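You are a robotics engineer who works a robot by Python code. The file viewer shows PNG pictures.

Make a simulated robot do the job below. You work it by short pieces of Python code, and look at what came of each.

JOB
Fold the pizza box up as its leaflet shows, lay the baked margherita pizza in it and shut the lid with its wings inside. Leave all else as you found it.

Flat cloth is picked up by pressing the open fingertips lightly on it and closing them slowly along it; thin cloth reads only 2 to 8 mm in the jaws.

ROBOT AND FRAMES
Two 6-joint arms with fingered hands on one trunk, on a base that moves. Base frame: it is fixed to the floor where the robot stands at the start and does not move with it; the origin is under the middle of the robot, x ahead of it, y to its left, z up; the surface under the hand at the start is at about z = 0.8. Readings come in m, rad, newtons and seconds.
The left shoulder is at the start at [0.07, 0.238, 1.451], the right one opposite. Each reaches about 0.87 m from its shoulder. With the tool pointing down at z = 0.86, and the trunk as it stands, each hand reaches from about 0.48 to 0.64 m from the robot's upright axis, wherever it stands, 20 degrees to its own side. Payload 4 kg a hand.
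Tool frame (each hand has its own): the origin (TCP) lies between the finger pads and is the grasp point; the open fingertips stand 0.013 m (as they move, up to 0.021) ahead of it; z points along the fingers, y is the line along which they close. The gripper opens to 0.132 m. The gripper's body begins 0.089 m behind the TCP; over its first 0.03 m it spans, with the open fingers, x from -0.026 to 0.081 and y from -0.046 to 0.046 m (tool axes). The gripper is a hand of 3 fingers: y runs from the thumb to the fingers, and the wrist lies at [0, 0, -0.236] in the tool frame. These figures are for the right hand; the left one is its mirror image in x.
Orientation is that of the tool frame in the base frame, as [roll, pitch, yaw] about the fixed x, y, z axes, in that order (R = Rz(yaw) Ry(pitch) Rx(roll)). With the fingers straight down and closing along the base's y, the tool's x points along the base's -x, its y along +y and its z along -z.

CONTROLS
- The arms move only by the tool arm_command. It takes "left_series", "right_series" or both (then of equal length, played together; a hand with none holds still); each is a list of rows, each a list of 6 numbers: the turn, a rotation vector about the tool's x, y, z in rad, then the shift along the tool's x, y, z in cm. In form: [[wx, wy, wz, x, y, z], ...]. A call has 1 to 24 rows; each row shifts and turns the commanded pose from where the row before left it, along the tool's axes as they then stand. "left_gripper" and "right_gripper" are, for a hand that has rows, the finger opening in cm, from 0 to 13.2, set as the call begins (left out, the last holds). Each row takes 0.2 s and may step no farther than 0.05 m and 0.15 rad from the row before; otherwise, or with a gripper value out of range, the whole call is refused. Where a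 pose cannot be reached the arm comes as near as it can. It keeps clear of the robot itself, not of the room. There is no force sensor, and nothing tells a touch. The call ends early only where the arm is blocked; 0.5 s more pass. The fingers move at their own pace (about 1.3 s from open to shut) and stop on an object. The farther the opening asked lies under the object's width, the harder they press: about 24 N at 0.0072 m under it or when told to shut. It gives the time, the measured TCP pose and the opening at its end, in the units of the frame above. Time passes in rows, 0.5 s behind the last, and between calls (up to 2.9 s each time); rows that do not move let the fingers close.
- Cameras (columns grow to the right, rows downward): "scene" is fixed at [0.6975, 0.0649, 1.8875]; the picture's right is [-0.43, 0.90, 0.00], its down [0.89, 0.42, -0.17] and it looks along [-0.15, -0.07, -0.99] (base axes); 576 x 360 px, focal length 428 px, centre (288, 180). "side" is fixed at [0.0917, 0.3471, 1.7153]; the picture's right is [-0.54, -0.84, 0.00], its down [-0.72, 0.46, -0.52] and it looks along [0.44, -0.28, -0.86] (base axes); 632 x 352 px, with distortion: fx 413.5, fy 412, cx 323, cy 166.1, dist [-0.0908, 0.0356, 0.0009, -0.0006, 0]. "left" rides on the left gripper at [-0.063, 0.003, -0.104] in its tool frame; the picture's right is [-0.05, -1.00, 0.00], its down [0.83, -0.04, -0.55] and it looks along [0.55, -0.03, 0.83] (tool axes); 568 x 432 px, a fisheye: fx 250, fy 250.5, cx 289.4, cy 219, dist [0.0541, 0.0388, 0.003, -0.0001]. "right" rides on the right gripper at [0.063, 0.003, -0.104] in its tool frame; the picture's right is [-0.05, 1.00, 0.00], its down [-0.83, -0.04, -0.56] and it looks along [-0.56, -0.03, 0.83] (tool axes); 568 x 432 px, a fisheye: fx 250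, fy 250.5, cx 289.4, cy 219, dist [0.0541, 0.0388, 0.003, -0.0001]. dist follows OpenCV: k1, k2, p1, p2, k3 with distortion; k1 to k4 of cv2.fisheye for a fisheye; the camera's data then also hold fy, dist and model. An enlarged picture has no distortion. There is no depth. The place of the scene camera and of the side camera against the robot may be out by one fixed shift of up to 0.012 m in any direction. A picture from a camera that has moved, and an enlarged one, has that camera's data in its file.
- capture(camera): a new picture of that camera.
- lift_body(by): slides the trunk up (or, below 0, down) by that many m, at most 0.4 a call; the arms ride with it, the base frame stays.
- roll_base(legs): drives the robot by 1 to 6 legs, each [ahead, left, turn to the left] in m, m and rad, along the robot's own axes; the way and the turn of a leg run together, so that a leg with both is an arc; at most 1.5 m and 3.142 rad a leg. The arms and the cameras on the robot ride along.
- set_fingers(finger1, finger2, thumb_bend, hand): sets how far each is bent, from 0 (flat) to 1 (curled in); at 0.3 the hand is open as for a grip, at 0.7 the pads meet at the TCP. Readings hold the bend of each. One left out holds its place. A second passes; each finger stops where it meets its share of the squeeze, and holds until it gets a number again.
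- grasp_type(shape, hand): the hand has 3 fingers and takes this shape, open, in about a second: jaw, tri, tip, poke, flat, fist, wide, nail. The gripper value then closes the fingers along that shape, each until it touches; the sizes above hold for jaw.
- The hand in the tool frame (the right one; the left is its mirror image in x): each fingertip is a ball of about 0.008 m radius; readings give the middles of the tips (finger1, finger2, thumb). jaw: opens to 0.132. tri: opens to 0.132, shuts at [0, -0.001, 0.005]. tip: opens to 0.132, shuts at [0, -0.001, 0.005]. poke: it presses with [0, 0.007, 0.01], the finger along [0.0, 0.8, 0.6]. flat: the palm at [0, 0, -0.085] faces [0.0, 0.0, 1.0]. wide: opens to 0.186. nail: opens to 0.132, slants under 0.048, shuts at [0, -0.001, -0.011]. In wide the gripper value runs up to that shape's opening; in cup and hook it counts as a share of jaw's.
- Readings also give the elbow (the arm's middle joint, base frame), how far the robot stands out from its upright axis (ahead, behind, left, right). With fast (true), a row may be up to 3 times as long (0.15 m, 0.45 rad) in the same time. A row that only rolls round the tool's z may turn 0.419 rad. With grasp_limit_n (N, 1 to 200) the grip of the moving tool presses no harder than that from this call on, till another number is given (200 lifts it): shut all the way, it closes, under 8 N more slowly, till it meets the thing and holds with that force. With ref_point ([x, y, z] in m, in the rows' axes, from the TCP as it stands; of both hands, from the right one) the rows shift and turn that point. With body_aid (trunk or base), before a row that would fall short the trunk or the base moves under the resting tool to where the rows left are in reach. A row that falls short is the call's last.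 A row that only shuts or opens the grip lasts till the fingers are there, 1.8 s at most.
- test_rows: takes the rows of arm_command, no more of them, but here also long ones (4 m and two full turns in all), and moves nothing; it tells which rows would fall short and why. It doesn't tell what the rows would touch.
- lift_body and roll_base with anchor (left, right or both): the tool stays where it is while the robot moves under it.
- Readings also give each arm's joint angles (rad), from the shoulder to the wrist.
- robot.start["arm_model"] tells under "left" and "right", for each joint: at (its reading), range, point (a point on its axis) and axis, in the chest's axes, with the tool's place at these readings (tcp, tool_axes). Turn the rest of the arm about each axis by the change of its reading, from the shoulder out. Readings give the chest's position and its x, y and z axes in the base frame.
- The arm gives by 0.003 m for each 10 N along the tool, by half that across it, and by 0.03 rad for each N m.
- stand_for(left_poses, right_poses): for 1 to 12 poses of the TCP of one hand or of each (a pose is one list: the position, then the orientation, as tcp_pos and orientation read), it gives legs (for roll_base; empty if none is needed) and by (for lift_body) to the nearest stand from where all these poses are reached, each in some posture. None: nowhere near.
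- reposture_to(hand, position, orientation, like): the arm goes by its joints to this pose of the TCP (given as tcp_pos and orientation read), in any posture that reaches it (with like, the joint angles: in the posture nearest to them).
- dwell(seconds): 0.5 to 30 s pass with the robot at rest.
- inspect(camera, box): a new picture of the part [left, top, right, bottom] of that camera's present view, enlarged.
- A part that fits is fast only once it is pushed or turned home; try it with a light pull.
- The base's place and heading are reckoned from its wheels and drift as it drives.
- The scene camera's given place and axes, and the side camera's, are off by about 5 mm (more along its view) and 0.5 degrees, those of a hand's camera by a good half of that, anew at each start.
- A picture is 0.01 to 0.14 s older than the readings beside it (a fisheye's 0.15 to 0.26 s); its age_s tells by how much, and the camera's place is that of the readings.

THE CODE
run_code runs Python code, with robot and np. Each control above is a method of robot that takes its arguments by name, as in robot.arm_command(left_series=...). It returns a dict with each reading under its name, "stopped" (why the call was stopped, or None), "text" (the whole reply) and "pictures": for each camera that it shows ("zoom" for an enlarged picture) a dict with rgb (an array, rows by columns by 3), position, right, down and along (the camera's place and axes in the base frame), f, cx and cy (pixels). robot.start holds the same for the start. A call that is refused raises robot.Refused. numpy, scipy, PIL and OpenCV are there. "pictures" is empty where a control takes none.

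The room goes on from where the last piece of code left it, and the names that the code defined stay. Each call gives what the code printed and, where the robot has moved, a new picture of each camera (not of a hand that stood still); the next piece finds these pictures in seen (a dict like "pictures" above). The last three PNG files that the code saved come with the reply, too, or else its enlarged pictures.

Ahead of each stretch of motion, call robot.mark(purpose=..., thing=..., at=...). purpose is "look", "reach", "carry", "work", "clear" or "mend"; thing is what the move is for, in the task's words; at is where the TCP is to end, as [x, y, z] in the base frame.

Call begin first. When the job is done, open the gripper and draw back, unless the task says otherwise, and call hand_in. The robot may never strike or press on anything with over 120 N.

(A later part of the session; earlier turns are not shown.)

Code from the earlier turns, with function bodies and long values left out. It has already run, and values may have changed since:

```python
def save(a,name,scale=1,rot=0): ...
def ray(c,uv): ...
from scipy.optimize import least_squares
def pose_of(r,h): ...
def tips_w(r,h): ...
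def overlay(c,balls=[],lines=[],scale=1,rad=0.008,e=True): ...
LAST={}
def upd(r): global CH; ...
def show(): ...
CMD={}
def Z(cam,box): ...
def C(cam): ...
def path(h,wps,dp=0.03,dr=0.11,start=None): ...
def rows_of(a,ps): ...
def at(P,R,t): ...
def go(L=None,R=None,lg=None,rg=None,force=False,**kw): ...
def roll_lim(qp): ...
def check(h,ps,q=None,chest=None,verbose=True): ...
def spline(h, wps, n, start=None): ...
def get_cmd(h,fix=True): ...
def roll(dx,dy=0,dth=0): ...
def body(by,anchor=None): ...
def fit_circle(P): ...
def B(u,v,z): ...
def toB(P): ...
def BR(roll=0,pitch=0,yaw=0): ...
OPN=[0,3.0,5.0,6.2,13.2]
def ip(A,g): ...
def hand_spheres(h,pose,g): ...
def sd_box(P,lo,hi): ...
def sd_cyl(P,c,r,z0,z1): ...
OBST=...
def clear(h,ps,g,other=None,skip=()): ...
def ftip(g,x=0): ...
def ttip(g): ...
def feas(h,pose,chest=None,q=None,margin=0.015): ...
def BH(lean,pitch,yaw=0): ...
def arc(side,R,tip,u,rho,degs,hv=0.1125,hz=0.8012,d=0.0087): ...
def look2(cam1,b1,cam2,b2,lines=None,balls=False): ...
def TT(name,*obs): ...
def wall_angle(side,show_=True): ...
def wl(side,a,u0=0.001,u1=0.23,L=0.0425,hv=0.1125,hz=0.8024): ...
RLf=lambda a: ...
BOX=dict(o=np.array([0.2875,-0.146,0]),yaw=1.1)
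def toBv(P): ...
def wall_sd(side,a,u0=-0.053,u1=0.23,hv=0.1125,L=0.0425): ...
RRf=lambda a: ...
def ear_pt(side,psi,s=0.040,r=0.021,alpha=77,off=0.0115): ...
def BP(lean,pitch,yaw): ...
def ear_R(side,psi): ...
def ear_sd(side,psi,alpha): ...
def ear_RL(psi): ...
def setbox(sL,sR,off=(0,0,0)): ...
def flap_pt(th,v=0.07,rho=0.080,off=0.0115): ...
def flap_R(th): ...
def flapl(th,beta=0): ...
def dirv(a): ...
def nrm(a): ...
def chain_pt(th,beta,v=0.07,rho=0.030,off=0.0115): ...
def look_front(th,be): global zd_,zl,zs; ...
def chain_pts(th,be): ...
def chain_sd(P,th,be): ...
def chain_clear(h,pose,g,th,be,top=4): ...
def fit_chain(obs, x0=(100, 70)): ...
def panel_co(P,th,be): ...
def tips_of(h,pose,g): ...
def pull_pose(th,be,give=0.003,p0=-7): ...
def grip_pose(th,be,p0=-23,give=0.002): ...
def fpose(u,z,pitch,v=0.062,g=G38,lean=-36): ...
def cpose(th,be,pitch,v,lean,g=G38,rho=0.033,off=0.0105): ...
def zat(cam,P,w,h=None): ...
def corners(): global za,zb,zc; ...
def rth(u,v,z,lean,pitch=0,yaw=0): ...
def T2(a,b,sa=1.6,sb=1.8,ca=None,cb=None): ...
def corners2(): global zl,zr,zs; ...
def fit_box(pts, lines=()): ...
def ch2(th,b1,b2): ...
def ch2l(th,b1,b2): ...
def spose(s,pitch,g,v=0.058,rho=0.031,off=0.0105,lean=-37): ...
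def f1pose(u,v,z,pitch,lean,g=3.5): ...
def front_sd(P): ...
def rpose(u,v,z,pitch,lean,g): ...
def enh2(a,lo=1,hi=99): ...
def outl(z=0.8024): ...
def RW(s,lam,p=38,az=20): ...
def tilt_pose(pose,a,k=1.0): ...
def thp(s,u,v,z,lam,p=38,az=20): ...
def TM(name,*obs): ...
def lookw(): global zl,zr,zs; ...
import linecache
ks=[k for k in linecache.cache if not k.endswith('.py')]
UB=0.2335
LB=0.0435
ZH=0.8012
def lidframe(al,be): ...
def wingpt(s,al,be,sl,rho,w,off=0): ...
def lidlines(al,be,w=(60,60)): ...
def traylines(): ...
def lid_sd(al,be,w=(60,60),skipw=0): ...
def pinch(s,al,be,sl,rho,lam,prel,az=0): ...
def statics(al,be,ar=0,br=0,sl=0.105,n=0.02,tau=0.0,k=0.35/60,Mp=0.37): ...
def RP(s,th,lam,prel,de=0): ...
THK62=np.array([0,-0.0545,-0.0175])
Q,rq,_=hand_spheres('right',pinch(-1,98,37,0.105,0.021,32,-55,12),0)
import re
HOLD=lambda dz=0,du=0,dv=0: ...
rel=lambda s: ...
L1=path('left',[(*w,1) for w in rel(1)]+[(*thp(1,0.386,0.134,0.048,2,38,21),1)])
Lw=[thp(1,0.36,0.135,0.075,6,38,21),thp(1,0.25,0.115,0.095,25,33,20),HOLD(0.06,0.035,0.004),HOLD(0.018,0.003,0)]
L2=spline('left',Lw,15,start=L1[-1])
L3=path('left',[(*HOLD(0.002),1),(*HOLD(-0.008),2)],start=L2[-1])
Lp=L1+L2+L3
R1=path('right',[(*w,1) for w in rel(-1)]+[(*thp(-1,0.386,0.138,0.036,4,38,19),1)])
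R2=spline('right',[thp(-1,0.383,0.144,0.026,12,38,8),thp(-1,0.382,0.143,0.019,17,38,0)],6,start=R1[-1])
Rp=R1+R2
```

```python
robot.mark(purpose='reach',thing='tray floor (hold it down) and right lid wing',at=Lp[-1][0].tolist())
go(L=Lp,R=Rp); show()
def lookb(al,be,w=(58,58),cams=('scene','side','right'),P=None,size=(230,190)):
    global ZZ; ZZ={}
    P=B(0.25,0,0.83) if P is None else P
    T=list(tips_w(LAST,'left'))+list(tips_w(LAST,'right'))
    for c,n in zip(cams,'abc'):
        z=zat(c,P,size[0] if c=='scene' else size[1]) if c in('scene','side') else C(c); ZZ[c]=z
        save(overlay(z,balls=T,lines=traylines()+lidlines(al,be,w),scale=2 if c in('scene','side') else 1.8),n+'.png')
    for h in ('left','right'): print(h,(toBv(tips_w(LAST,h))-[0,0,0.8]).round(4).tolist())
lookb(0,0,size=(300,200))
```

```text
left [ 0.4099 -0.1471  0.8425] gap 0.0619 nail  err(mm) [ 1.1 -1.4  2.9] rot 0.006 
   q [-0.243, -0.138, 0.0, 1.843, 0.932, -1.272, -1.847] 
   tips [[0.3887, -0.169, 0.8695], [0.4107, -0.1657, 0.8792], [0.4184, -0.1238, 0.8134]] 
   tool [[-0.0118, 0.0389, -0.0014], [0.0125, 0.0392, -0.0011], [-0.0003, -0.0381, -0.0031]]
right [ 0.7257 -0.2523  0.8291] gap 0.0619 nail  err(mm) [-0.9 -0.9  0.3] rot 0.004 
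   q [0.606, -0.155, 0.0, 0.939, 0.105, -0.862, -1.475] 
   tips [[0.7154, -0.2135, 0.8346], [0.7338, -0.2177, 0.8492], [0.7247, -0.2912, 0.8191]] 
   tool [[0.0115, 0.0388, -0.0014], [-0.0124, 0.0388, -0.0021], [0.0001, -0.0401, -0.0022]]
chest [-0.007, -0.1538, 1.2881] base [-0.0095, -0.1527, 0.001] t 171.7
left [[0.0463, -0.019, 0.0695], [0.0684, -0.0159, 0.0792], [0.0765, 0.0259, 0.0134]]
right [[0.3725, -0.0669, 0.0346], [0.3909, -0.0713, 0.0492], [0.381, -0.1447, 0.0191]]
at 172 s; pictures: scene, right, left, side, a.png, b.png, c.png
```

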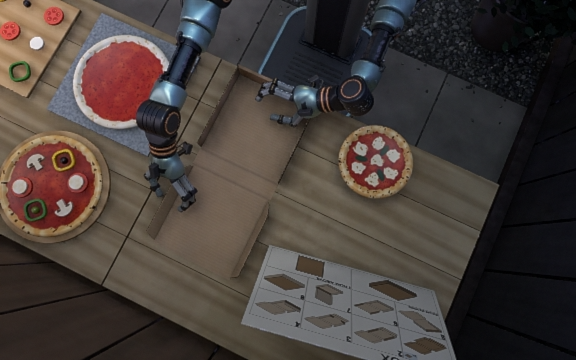

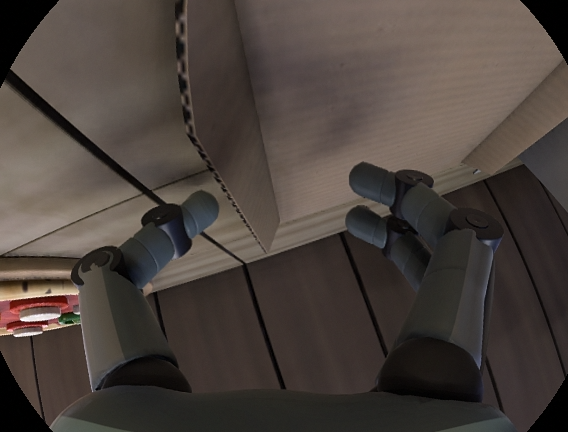

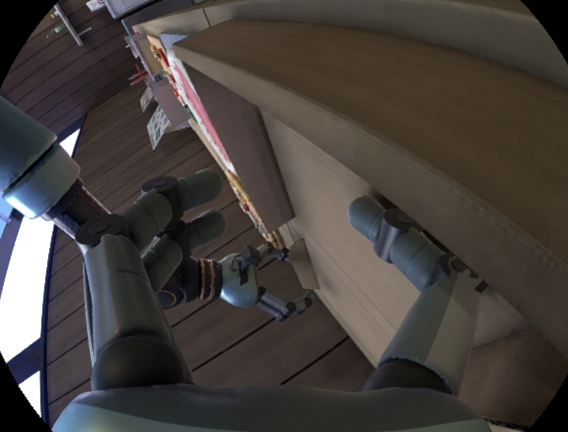

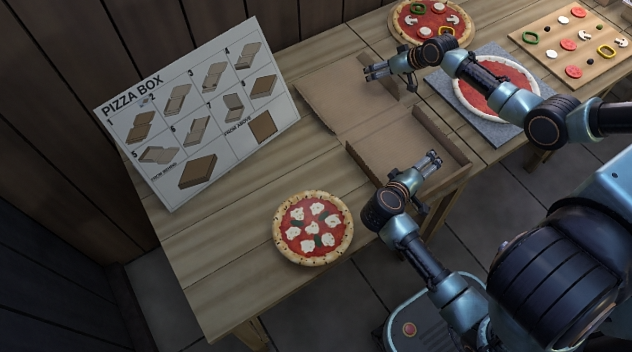

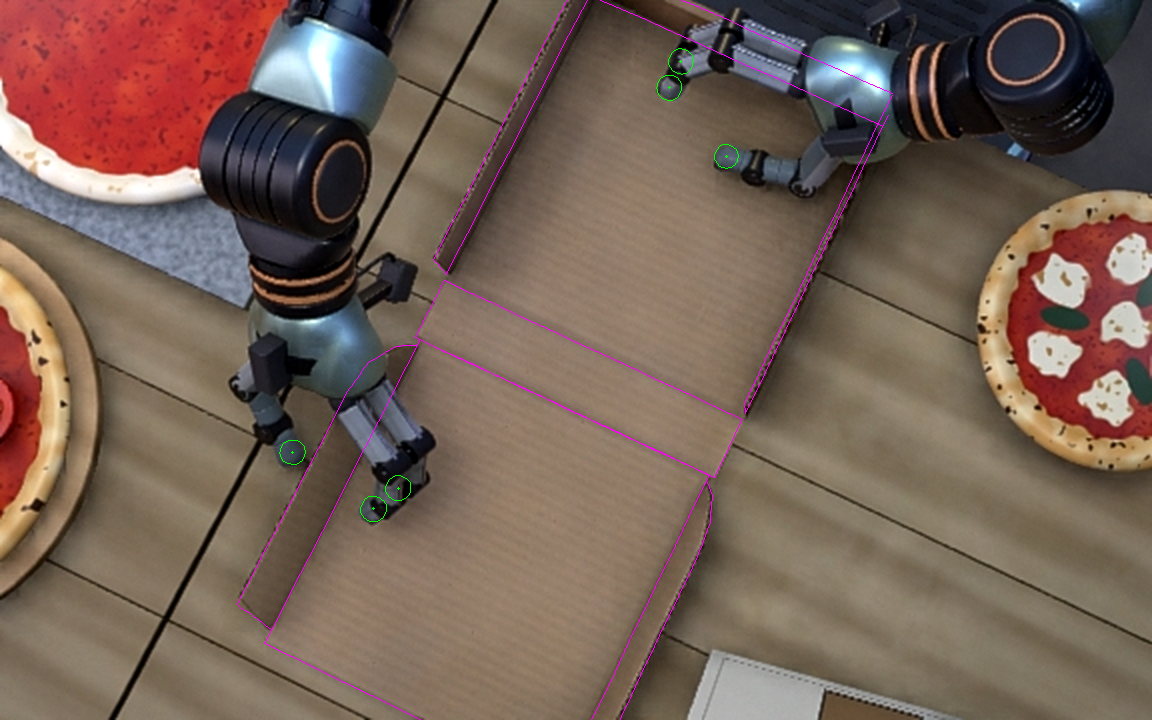

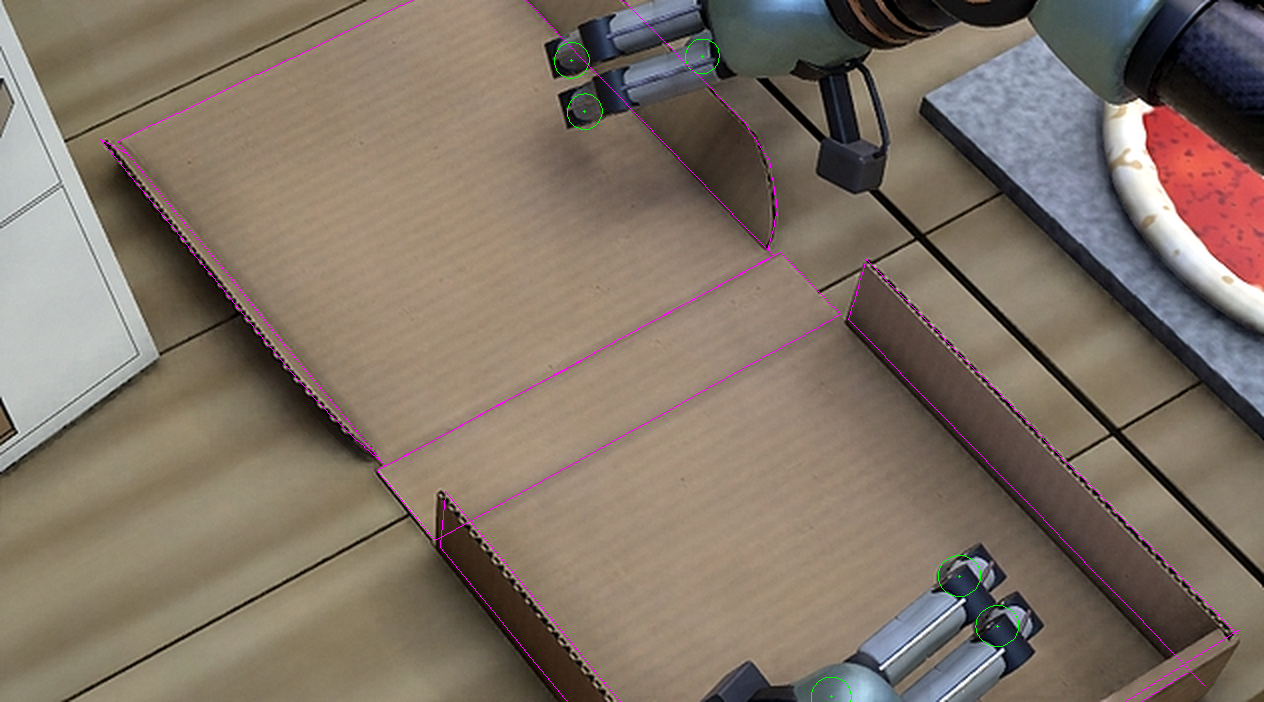

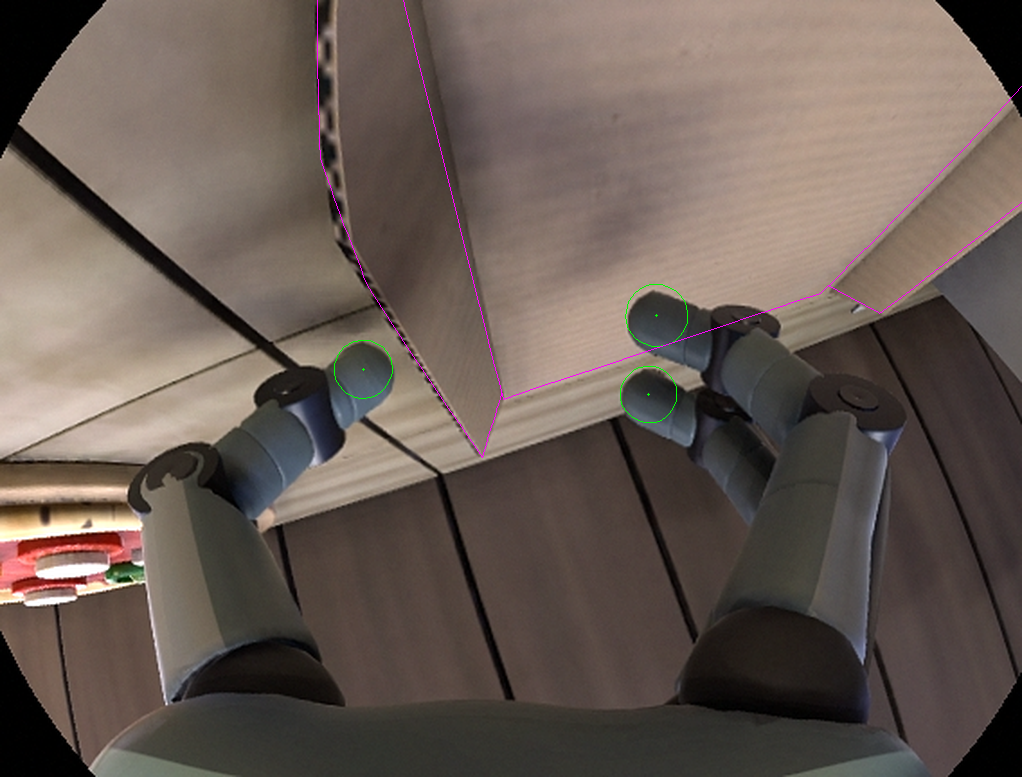

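```python
P0=pinch(-1,0,0,0.105,0.0205,25,38,0)
Rp=path('right',[(*P0,3)])+[P0]*2
check('right',Rp); clear('right',Rp,[5,3,1.5,0,0],skip=('lid',))
robot.mark(purpose='reach',thing='right lid wing',at=P0[0].tolist())
go(R=Rp,rg=0.0,grasp_limit_n=14); show(); lookb(0,0,w=(58,65),size=(300,200))
```

```text
right n 5 jmargin 0.27 body 0.116 elbow 0.76 err 0.0000 jump 0.10 bad [] q [ 0.66 -0.09  0.    0.76  0.38 -0.75 -1.59]
right clear: {'table': '1mm@2 th_1', 'stone': '49mm@2 th_2', 'wallR': '23mm@1 cam'}
left [ 0.4096 -0.1465  0.8439] gap 0.062 nail  err(mm) [ 0.8 -0.8  4.3] rot 0.012 
   q [-0.241, -0.14, 0.0, 1.843, 0.927, -1.274, -1.845] 
   tips [[0.3883, -0.1685, 0.8707], [0.4103, -0.1653, 0.8805], [0.4193, -0.1231, 0.8133]] 
   tool [[-0.0118, 0.0389, -0.0014], [0.0125, 0.0392, -0.0011], [0.0, -0.0397, -0.0019]]
right [ 0.7325 -0.2622  0.8155] gap 0.0296 nail  err(mm) [ 0.4 -2.8  3.6] rot 0.015 
   q [0.649, -0.091, 0.0, 0.805, 0.346, -0.778, -1.562] 
   tips [[0.716, -0.245, 0.8245], [0.7359, -0.2497, 0.8387], [0.7256, -0.2887, 0.814]] 
   tool [[0.0122, 0.0195, -0.0109], [-0.0127, 0.0209, -0.0105], [-0.0002, -0.0247, -0.0118]]
chest [-0.0081, -0.1553, 1.288] base [-0.0095, -0.1528, 0.001] t 173.1
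left [[0.046, -0.0185, 0.0707], [0.068, -0.0155, 0.0805], [0.0774, 0.0266, 0.0133]]
right [[0.3728, -0.0984, 0.0245], [0.3927, -0.1033, 0.0387], [0.382, -0.1422, 0.014]]
at 174 s; pictures: scene, right, side, a.png, b.png, c.png
```

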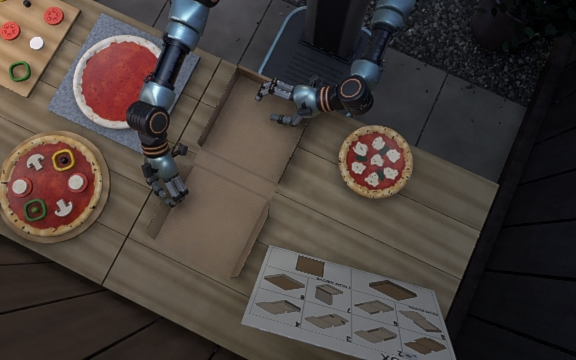

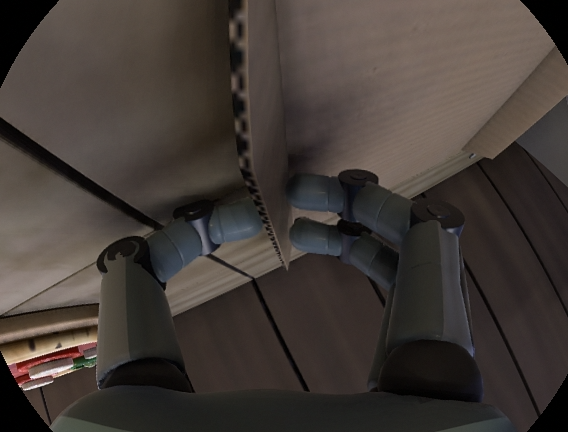

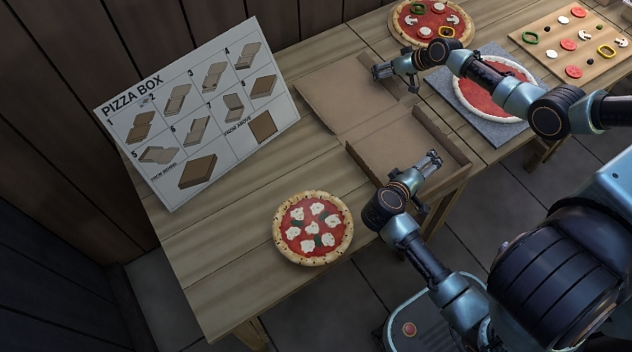

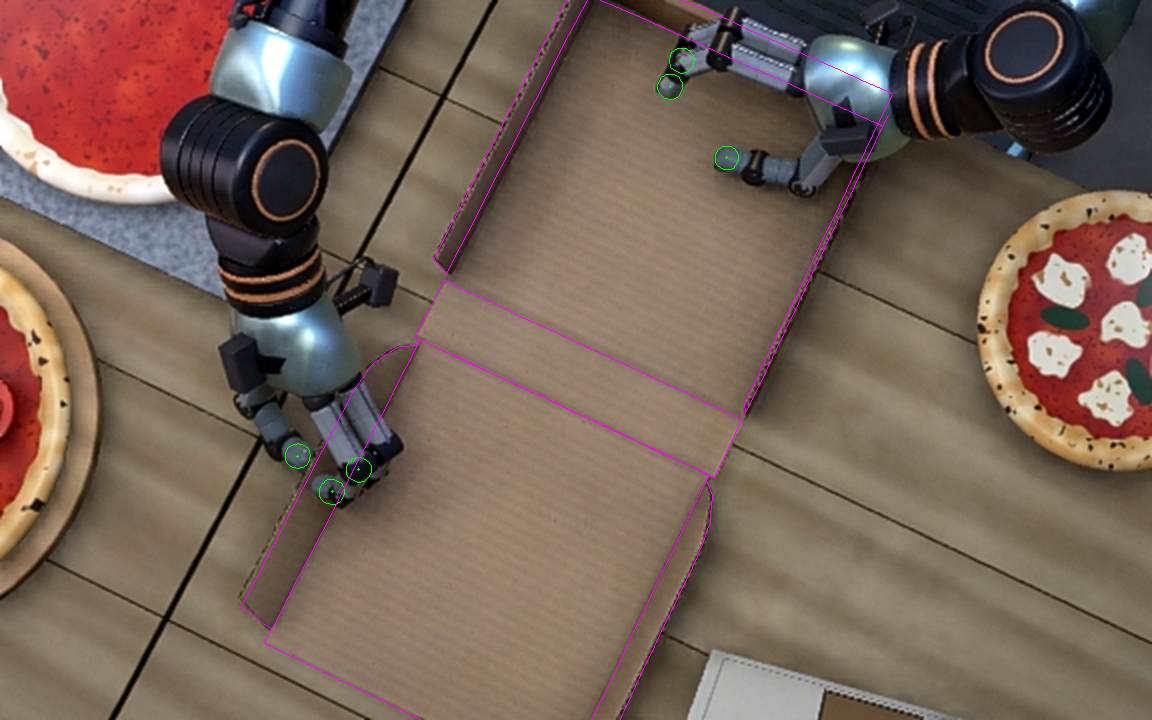

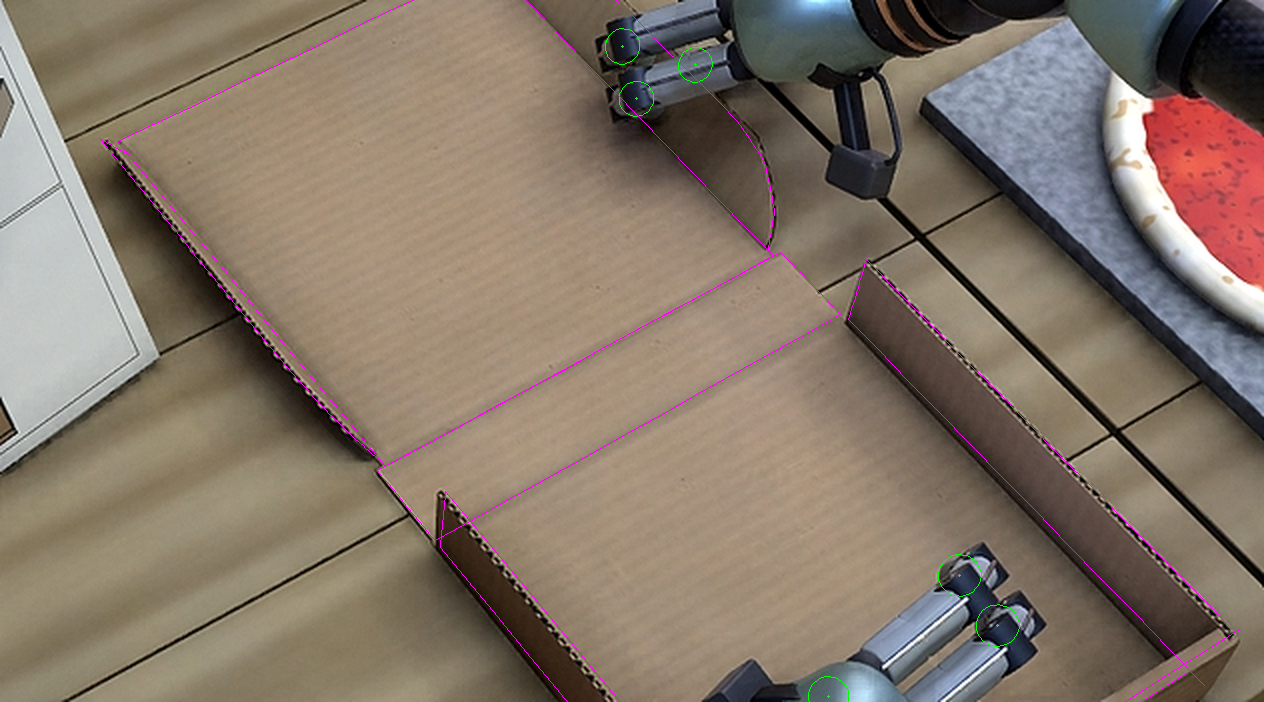

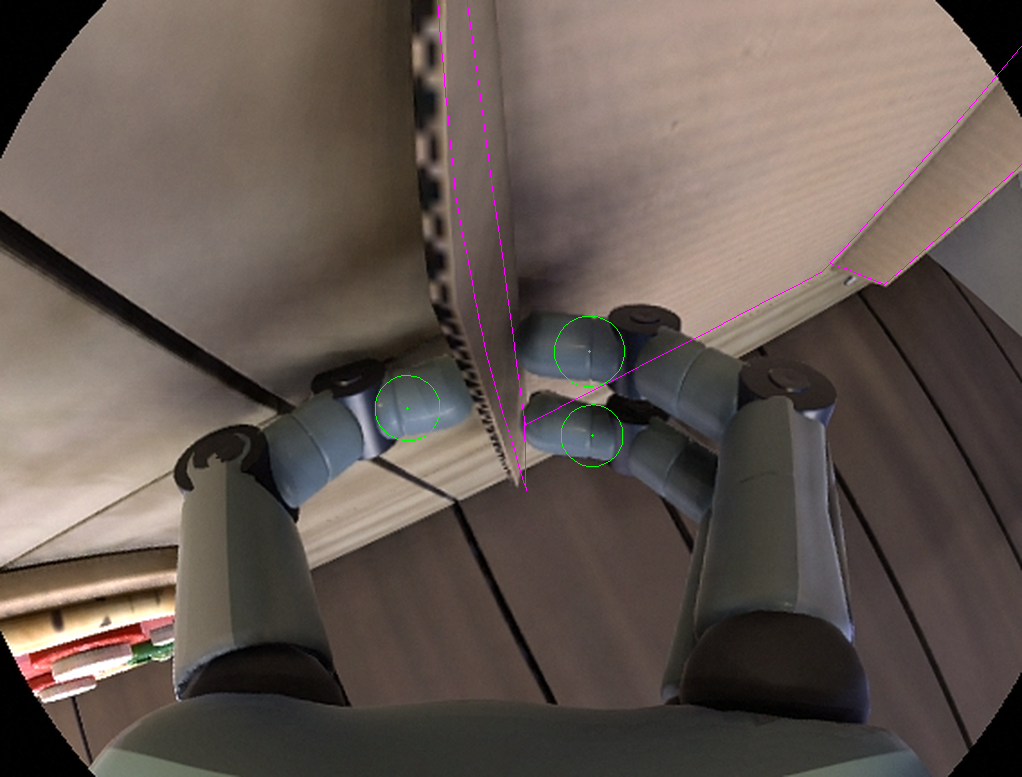

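```python
r=robot.capture(camera='right'); print([k for k in r])
if 'right_fingertips' in r: upd(r); show()
z=Z('right',[140,110,440,330]); save(overlay(z,balls=list(tips_w(LAST,'right')),lines=lidlines(0,0,(58,60)),scale=1.8),'a.png')
print((toBv(tips_w(LAST,'right'))-[0,0,0.8]).round(4))
```

```text
['stopped', 'text', 'taken', 'pictures']
[[ 0.3728 -0.0984  0.0245]
 [ 0.3927 -0.1033  0.0387]
 [ 0.382  -0.1422  0.014 ]]
at 174 s; pictures: a.png
```

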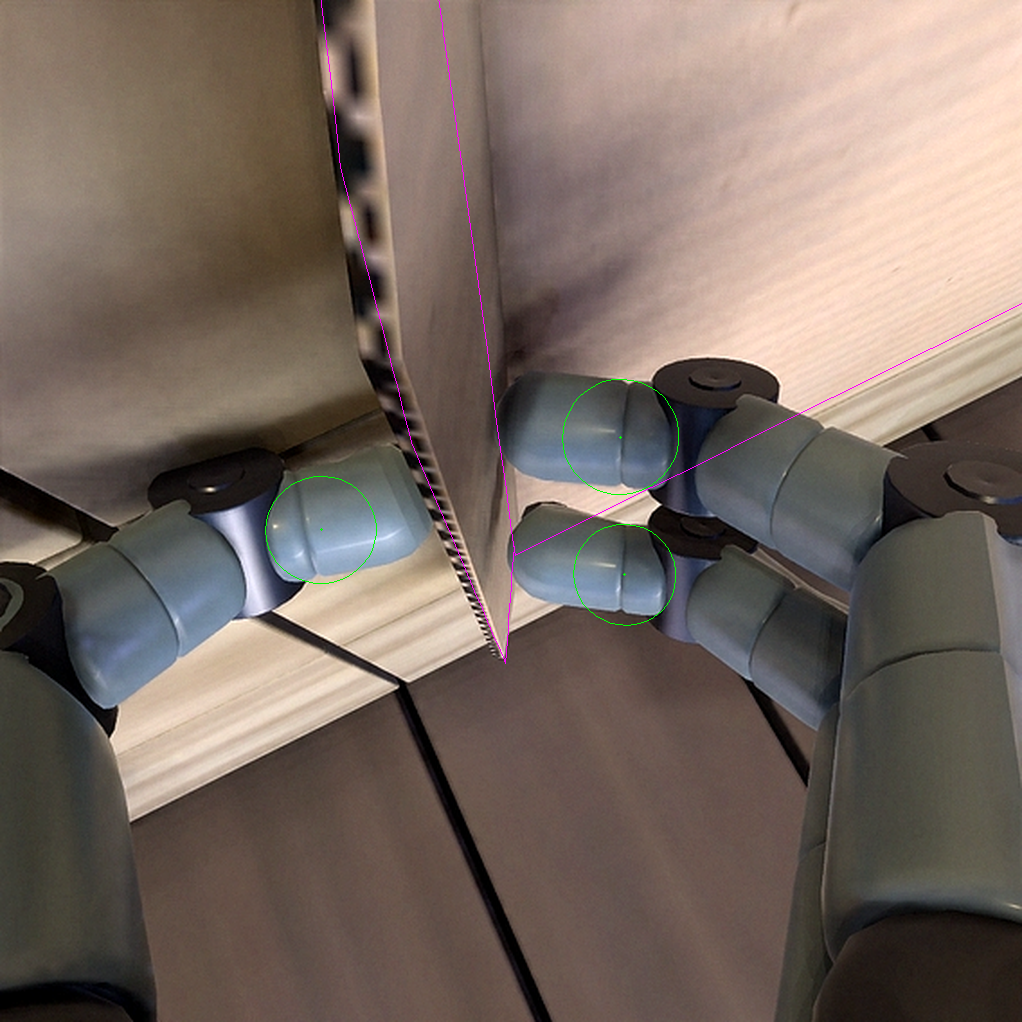

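```python
robot.mark(purpose='work',thing='tray floor (hold it down)',at=HOLD(-0.012)[0].tolist())
go(L=path('left',[(*HOLD(-0.012),3)])); show()
z=Z('right',[140,110,440,330]); save(overlay(z,balls=list(tips_w(LAST,'right')),lines=lidlines(0,0,(58,64)),scale=1.8),'a.png')
print((toBv(tips_w(LAST,'right'))-[0,0,0.8]).round(4))
```

```text
left [ 0.4097 -0.1457  0.8422] gap 0.0623 nail  err(mm) [0.9 0.  6.6] rot 0.013 
   q [-0.244, -0.14, 0.0, 1.841, 0.93, -1.264, -1.852] 
   tips [[0.3884, -0.1678, 0.869], [0.4104, -0.1644, 0.8789], [0.419, -0.1232, 0.8126]] 
   tool [[-0.0118, 0.0389, -0.0014], [0.0125, 0.0392, -0.0011], [-0.0001, -0.0383, -0.0018]]
right [ 0.7309 -0.2586  0.8123] gap 0.0001 nail  err(mm) [-1.2  0.8  0.4] rot 0.002 
   q [0.649, -0.089, 0.0, 0.794, 0.368, -0.771, -1.574] 
   tips [[0.7148, -0.254, 0.816], [0.7331, -0.2611, 0.8292], [0.7227, -0.2727, 0.8168]] 
   tool [[0.0119, 0.0059, -0.0109], [-0.0118, 0.0048, -0.0116], [0.0004, -0.0108, -0.013]]
chest [-0.0084, -0.1548, 1.288] base [-0.0095, -0.1527, 0.001] t 175.1
[[ 0.3715 -0.1073  0.016 ]
 [ 0.3897 -0.1147  0.0292]
 [ 0.3792 -0.1262  0.0168]]
at 175 s; pictures: scene, right, side, a.png
```

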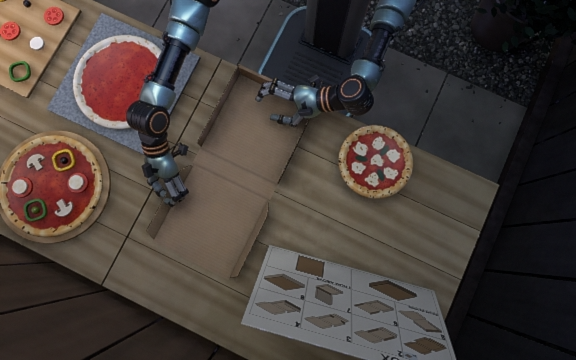

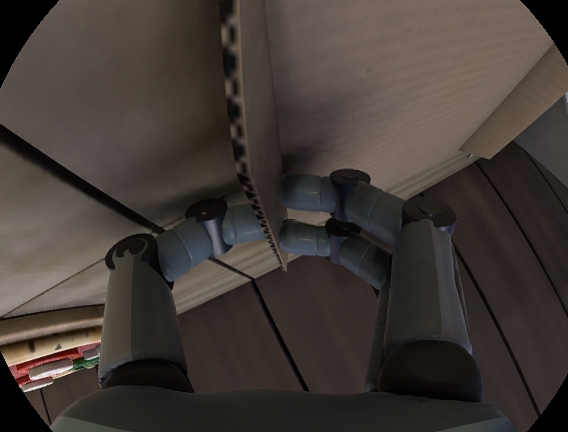

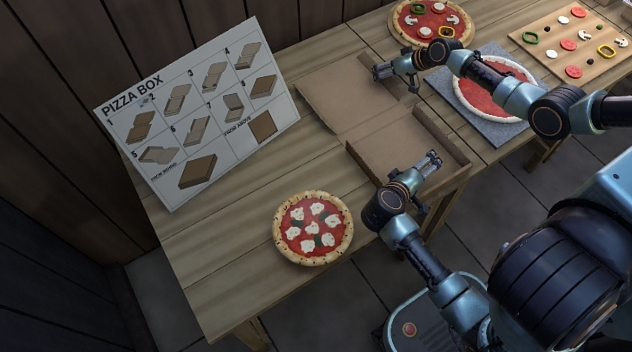

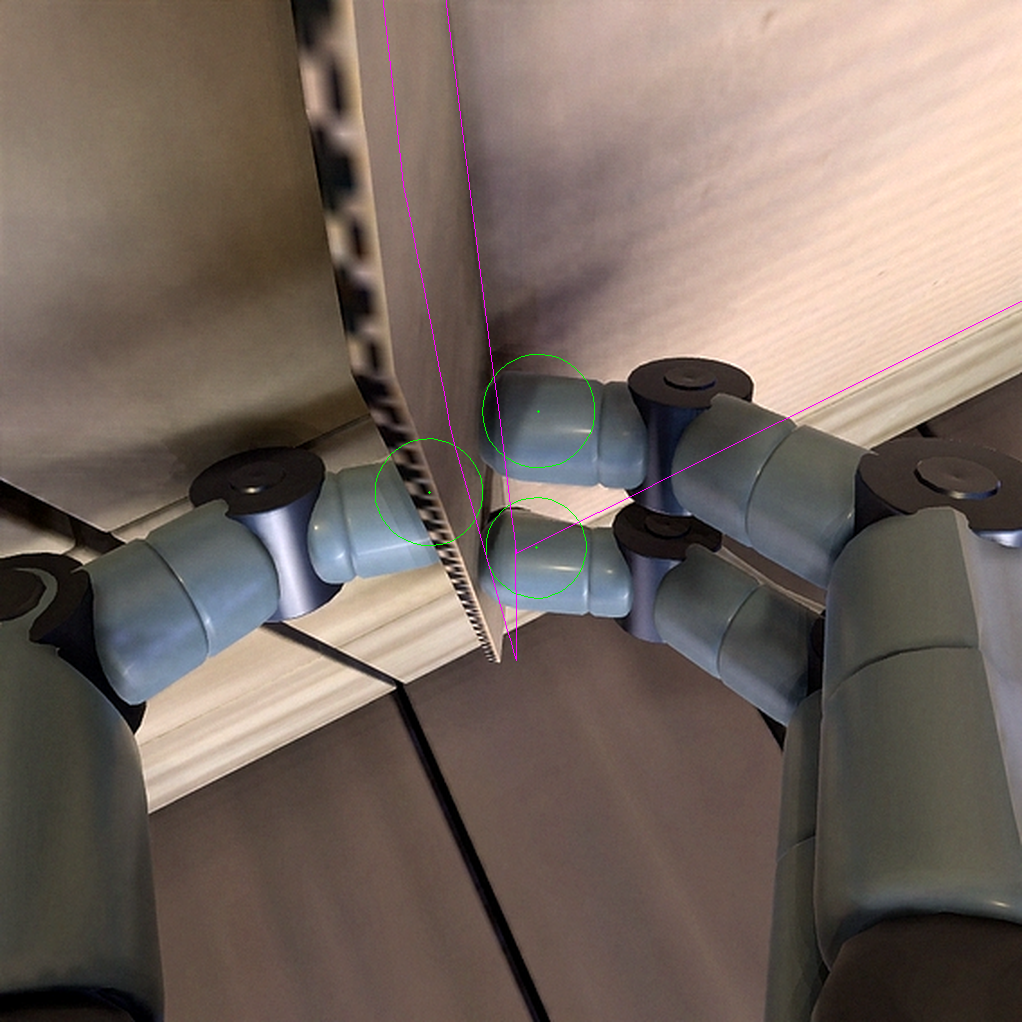

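```python
tp1=np.array([0,-0.0025,-0.0145])
Pn=toB(CMD['right'][0]+CMD['right'][1]@tp1); sl0=Pn[0]-UB-LB; rho0=np.hypot(-Pn[1]-0.108,Pn[2]-ZH); w0=np.degrees(np.arctan2(Pn[2]-ZH,-Pn[1]-0.108)); print(sl0,rho0,w0)
def pin2(al,be,lam,prel,de,drho=0): return at(wingpt(-1,al,be,sl0,rho0+drho,w0),RP(-1,al+be,lam,prel,de),tp1)
PL=np.array([(0,0,25,38,0),(12,8,25,30,0),(25,17,26,17,2),(38,25,27,2,4),(50,32,28,-14,6),(63,36,30,-27,8),(80,36,31,-42,10),(98,35,32,-55,12)],float)
from scipy.interpolate import PchipInterpolator
fPL=PchipInterpolator(PL[:,0]+PL[:,1],PL)
TH=np.r_[2,np.arange(6,134,5.25)]
SW=[pin2(*fPL(t)) for t in TH]
check('right',SW)
for t,p in zip(TH,SW):
    a=fPL(t); P,r_,nm=hand_spheres('right',p,0); d=lid_sd(a[0],a[1],(58,57),skipw=-1)(P)-r_
    if int(t)%3==0: print(round(t),'lid %.3f'%d.min(),nm[d.argmin()])
clear('right',SW,0,([pose_of(LAST,'left')],6.2),skip=('lid',))
n1=17; print(TH[n1-1],fPL(TH[n1-1]))
robot.mark(purpose='work',thing='lid and back wall of the pizza box (leaflet step 7)',at=SW[n1-1][0].tolist())
go(R=SW[:n1]); show(); a=fPL(TH[n1-1]); lookb(a[0],a[1],(58,57),P=B(0.2,0,0.88),size=(260,220),cams=('scene','side','left'))
```

```text
0.10284518483636014 0.023392013909732216 58.864848818740576
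right n 26 jmargin 0.18 body 0.080 elbow 0.79 err 0.0000 jump 0.09 bad [] q [-0.31 -0.08  0.    1.99  0.8  -0.73 -2.82]
6 lid 0.006 f1_0
22 lid 0.007 f1_0
27 lid 0.008 f1_0
43 lid 0.010 f1_0
48 lid 0.010 f1_0
64 lid 0.011 th_0
69 lid 0.011 th_0
85 lid 0.011 th_0
90 lid 0.011 th_0
106 lid 0.009 f2_0
111 lid 0.009 f2_0
127 lid 0.008 f2_0
132 lid 0.008 f2_0
right clear: {'table': '9mm@0 th_1', 'stone': '47mm@25 cam', 'wallR': '21mm@2 cam'}
84.75 [ 51.9264  32.8328  28.2524 -16.1524   6.3111]
left [ 0.4094 -0.1467  0.8433] gap 0.0623 nail  err(mm) [ 0.6 -1.   7.7] rot 0.015 
   q [-0.241, -0.14, 0.0, 1.84, 0.93, -1.265, -1.85] 
   tips [[0.3881, -0.1688, 0.87], [0.41, -0.1654, 0.8799], [0.4196, -0.1228, 0.8123]] 
   tool [[-0.0118, 0.0389, -0.0014], [0.0125, 0.0392, -0.0011], [0.0003, -0.0404, -0.002]]
right [ 0.6024 -0.2587  0.9408] gap 0.0001 nail  err(mm) [-0.3 -0.8  5.9] rot 0.012 
   q [0.061, -0.003, 0.0, 1.768, 0.808, -0.866, -2.335] 
   tips [[0.5885, -0.2629, 0.9336], [0.594, -0.2622, 0.9567], [0.6005, -0.2755, 0.9441]] 
   tool [[0.0118, 0.0039, -0.0104], [-0.0117, 0.0031, -0.0137], [-0.0002, -0.0125, -0.0119]]
chest [-0.0095, -0.1542, 1.2873] base [-0.0095, -0.1528, 0.001] t 179.0
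left [[0.0457, -0.0188, 0.07], [0.0677, -0.0156, 0.0799], [0.0776, 0.0269, 0.0123]]
right [[0.2451, -0.115, 0.1336], [0.2506, -0.1143, 0.1567], [0.257, -0.1277, 0.1441]]
at 179 s; pictures: scene, right, side, a.png, b.png, c.png
```

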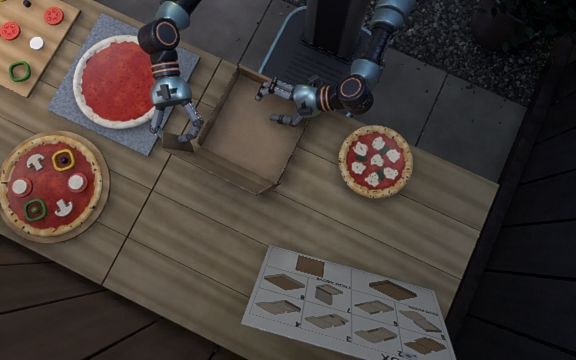

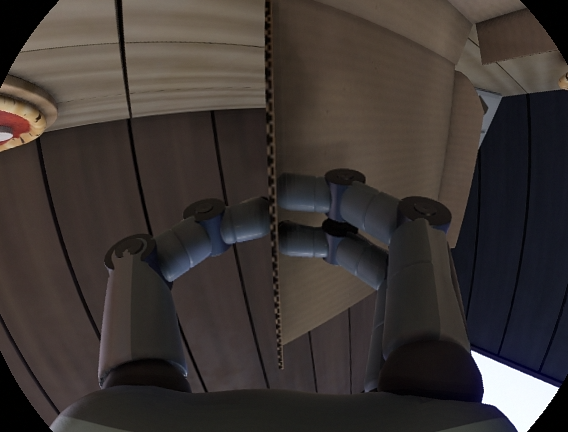

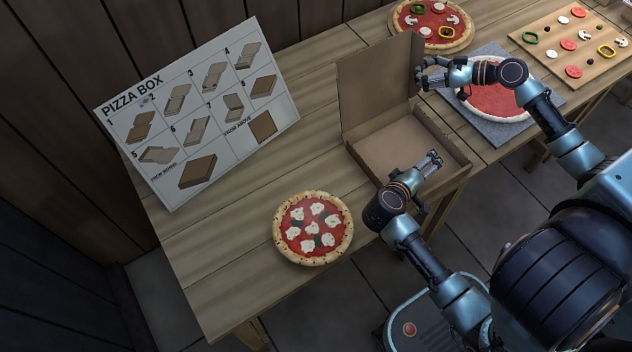

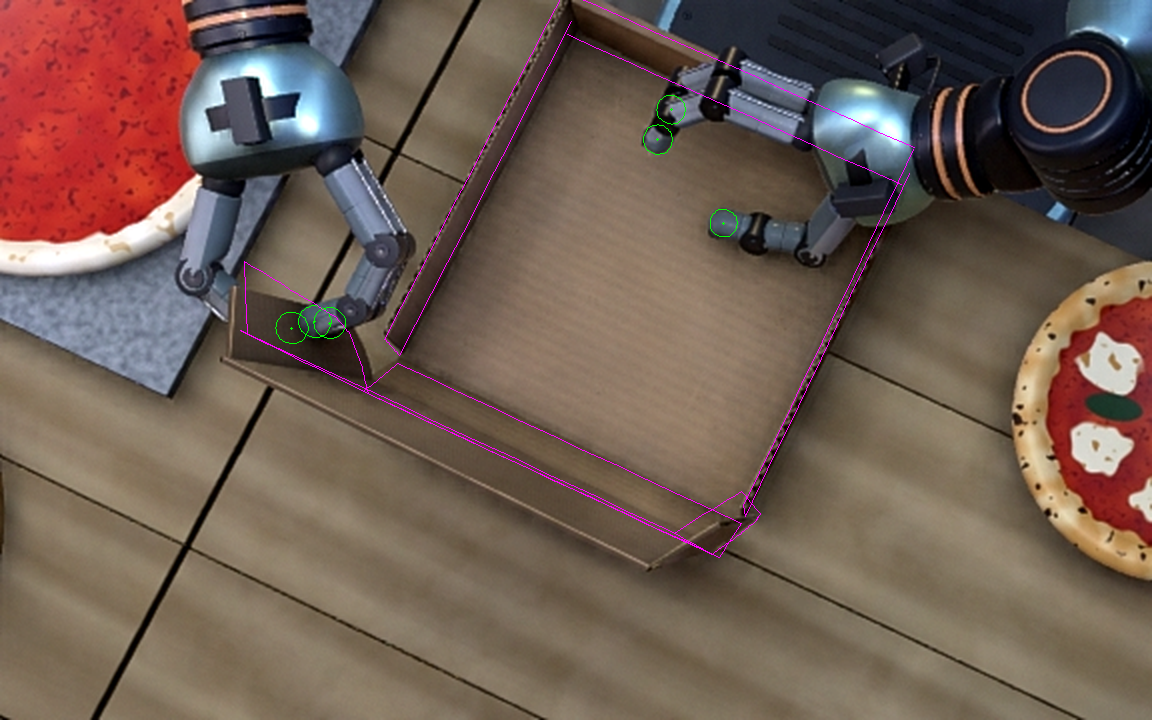

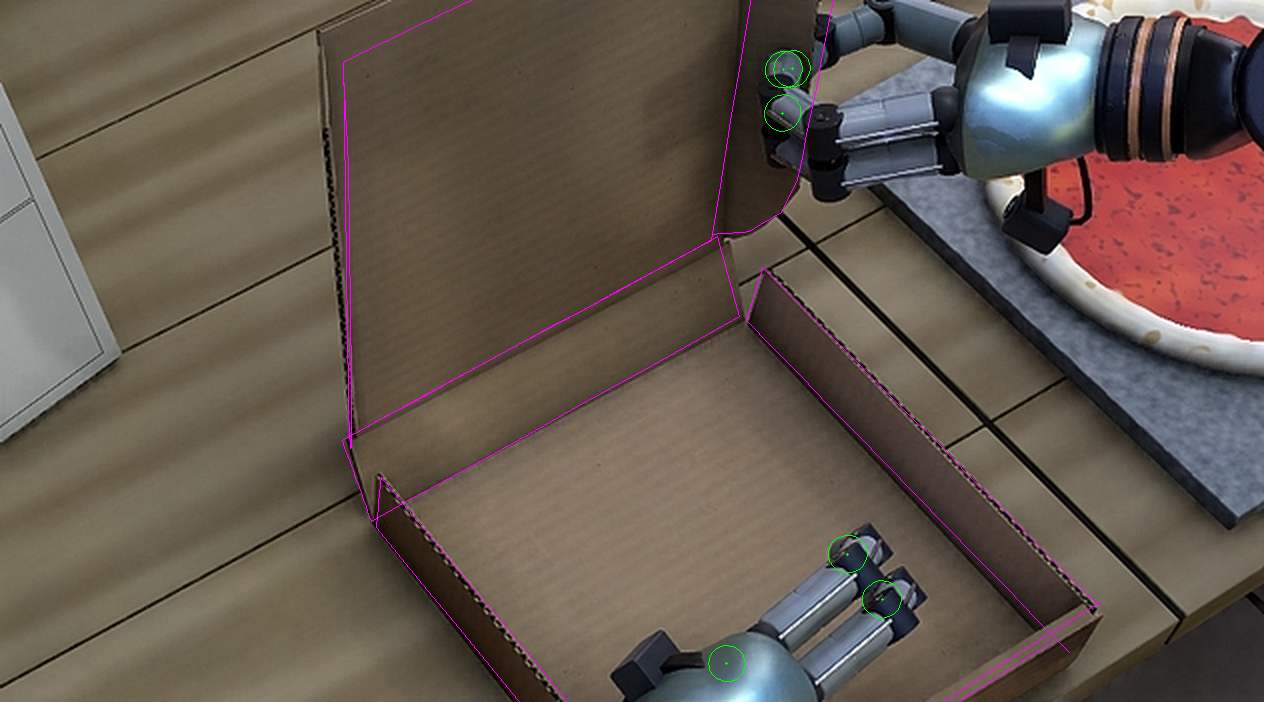

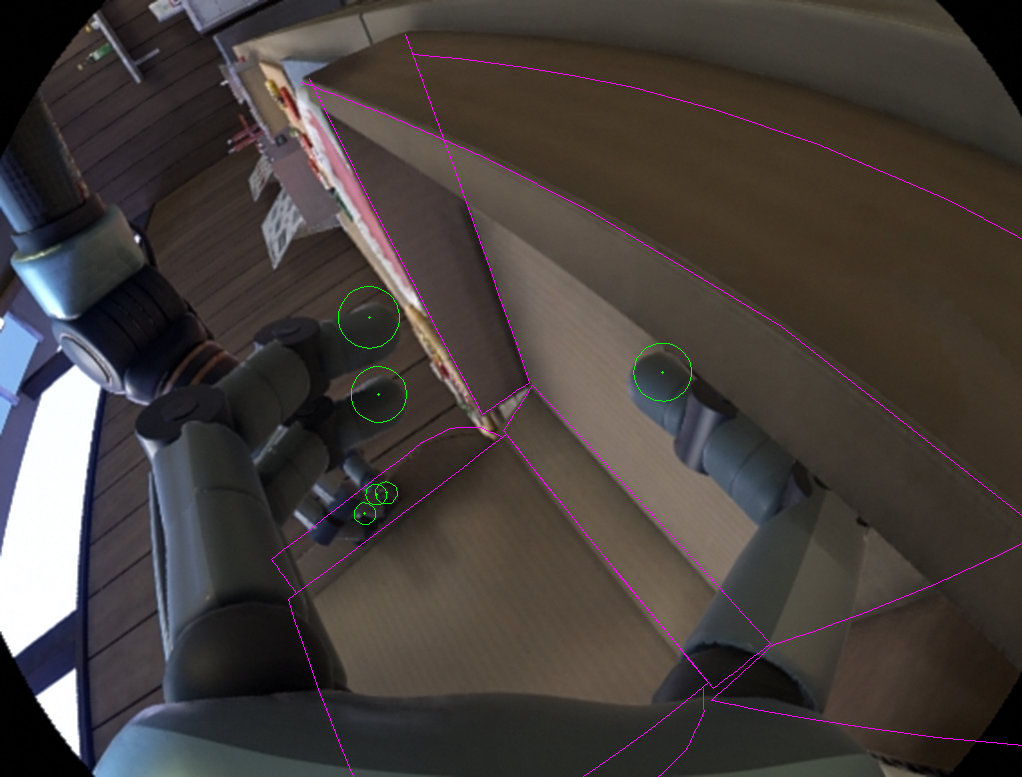

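```python
def lidpt(al,be,a,v,n=0):
    o,Rl=lidframe(al,be); return o+Rl@np.array([a,v,n])
def fit_lid(obs,al,be,free=True):
    # obs: (cam,px,scale,fn(al,be))
    o0=BOX['o'].copy(); y0=BOX['yaw']
    def res(x):
        if free: BOX['o']=np.array([x[2],x[3],0]); BOX['yaw']=x[4]
        r=[]
        for c,px,sc,fn in obs:
            d=ray(c,np.array(px,float)/sc); P=fn(x[0],x[1])-c['position']; e=P-d*(P@d); r+=[e@c['right']*1000,e@c['down']*1000]
        return r
    s=least_squares(res,[al,be,o0[0],o0[1],y0] if free else [al,be],x_scale=[1,1,.001,.001,.3] if free else 1); res(s.x)
    print('al be',s.x[:2].round(1),'BOX',BOX['o'][:2].round(4),round(BOX['yaw'],2),'res',np.round(s.fun,1)); return s.x[:2]
S,D_=ZZ['scene'],ZZ['side']
obs=[(S,(650,568),2,lambda a,b:lidpt(a,b,0.224,0.108)),(S,(222,358),2,lambda a,b:lidpt(a,b,0.224,-0.108)),(D_,(318,33),2,lambda a,b:lidpt(a,b,0.224,0.108)),
     (D_,(727,240),2,lambda a,b:lidpt(a,b,0,-0.112)),(D_,(351,440),2,lambda a,b:lidpt(a,b,0,0.112)),
     (D_,(768,270),2,lambda a,b:B(0.229,-0.1125,0.8437)),(D_,(380,478),2,lambda a,b:B(0.229,0.1125,0.8437)),(S,(386,337),2,lambda a,b:B(0.229,-0.1125,0.8437)),(D_,(1098,611),2,lambda a,b:B(0,-0.1125,0.8437))]
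al,be=fit_lid(obs,52,28)
o,Rl=lidframe(al,be)
for T in tips_w(LAST,'right'):
    q=Rl.T@(T-o); print(q.round(4),'rho',round((-q[1]-0.108)*np.cos(np.radians(58))+q[2]*np.sin(np.radians(58)),4))
z=Z('right',[170,120,390,300]); save(overlay(z,balls=list(tips_w(LAST,'right')),lines=lidlines(al,be,(58,57)),scale=1.6),'a.png')
z=zat('side',tips_w(LAST,'right')[0],70); save(overlay(z,balls=list(tips_w(LAST,'right')),lines=lidlines(al,be,(58,57)),scale=1.8),'b.png')
z=zat('scene',tips_w(LAST,'right')[0],96); save(overlay(z,balls=list(tips_w(LAST,'right')),lines=lidlines(al,be,(58,57)),scale=1.8),'c.png')
```

```text
al be [58.8 20.3] BOX [ 0.3414 -0.1483] -0.09 res [ 0.5 -0.3 -0.2  0.8  0.7 -0.2  0.6  0.3 -1.2  0.6 -0.8 -0.3  0.6 -1.  -0.1 -0.9 -0.1  0.2]
[ 0.0918 -0.1143  0.0266] rho 0.0259
[ 0.1155 -0.1135  0.0256] rho 0.0246
[ 0.1044 -0.1269  0.0168] rho 0.0243
at 179 s; pictures: a.png, b.png, c.png
```

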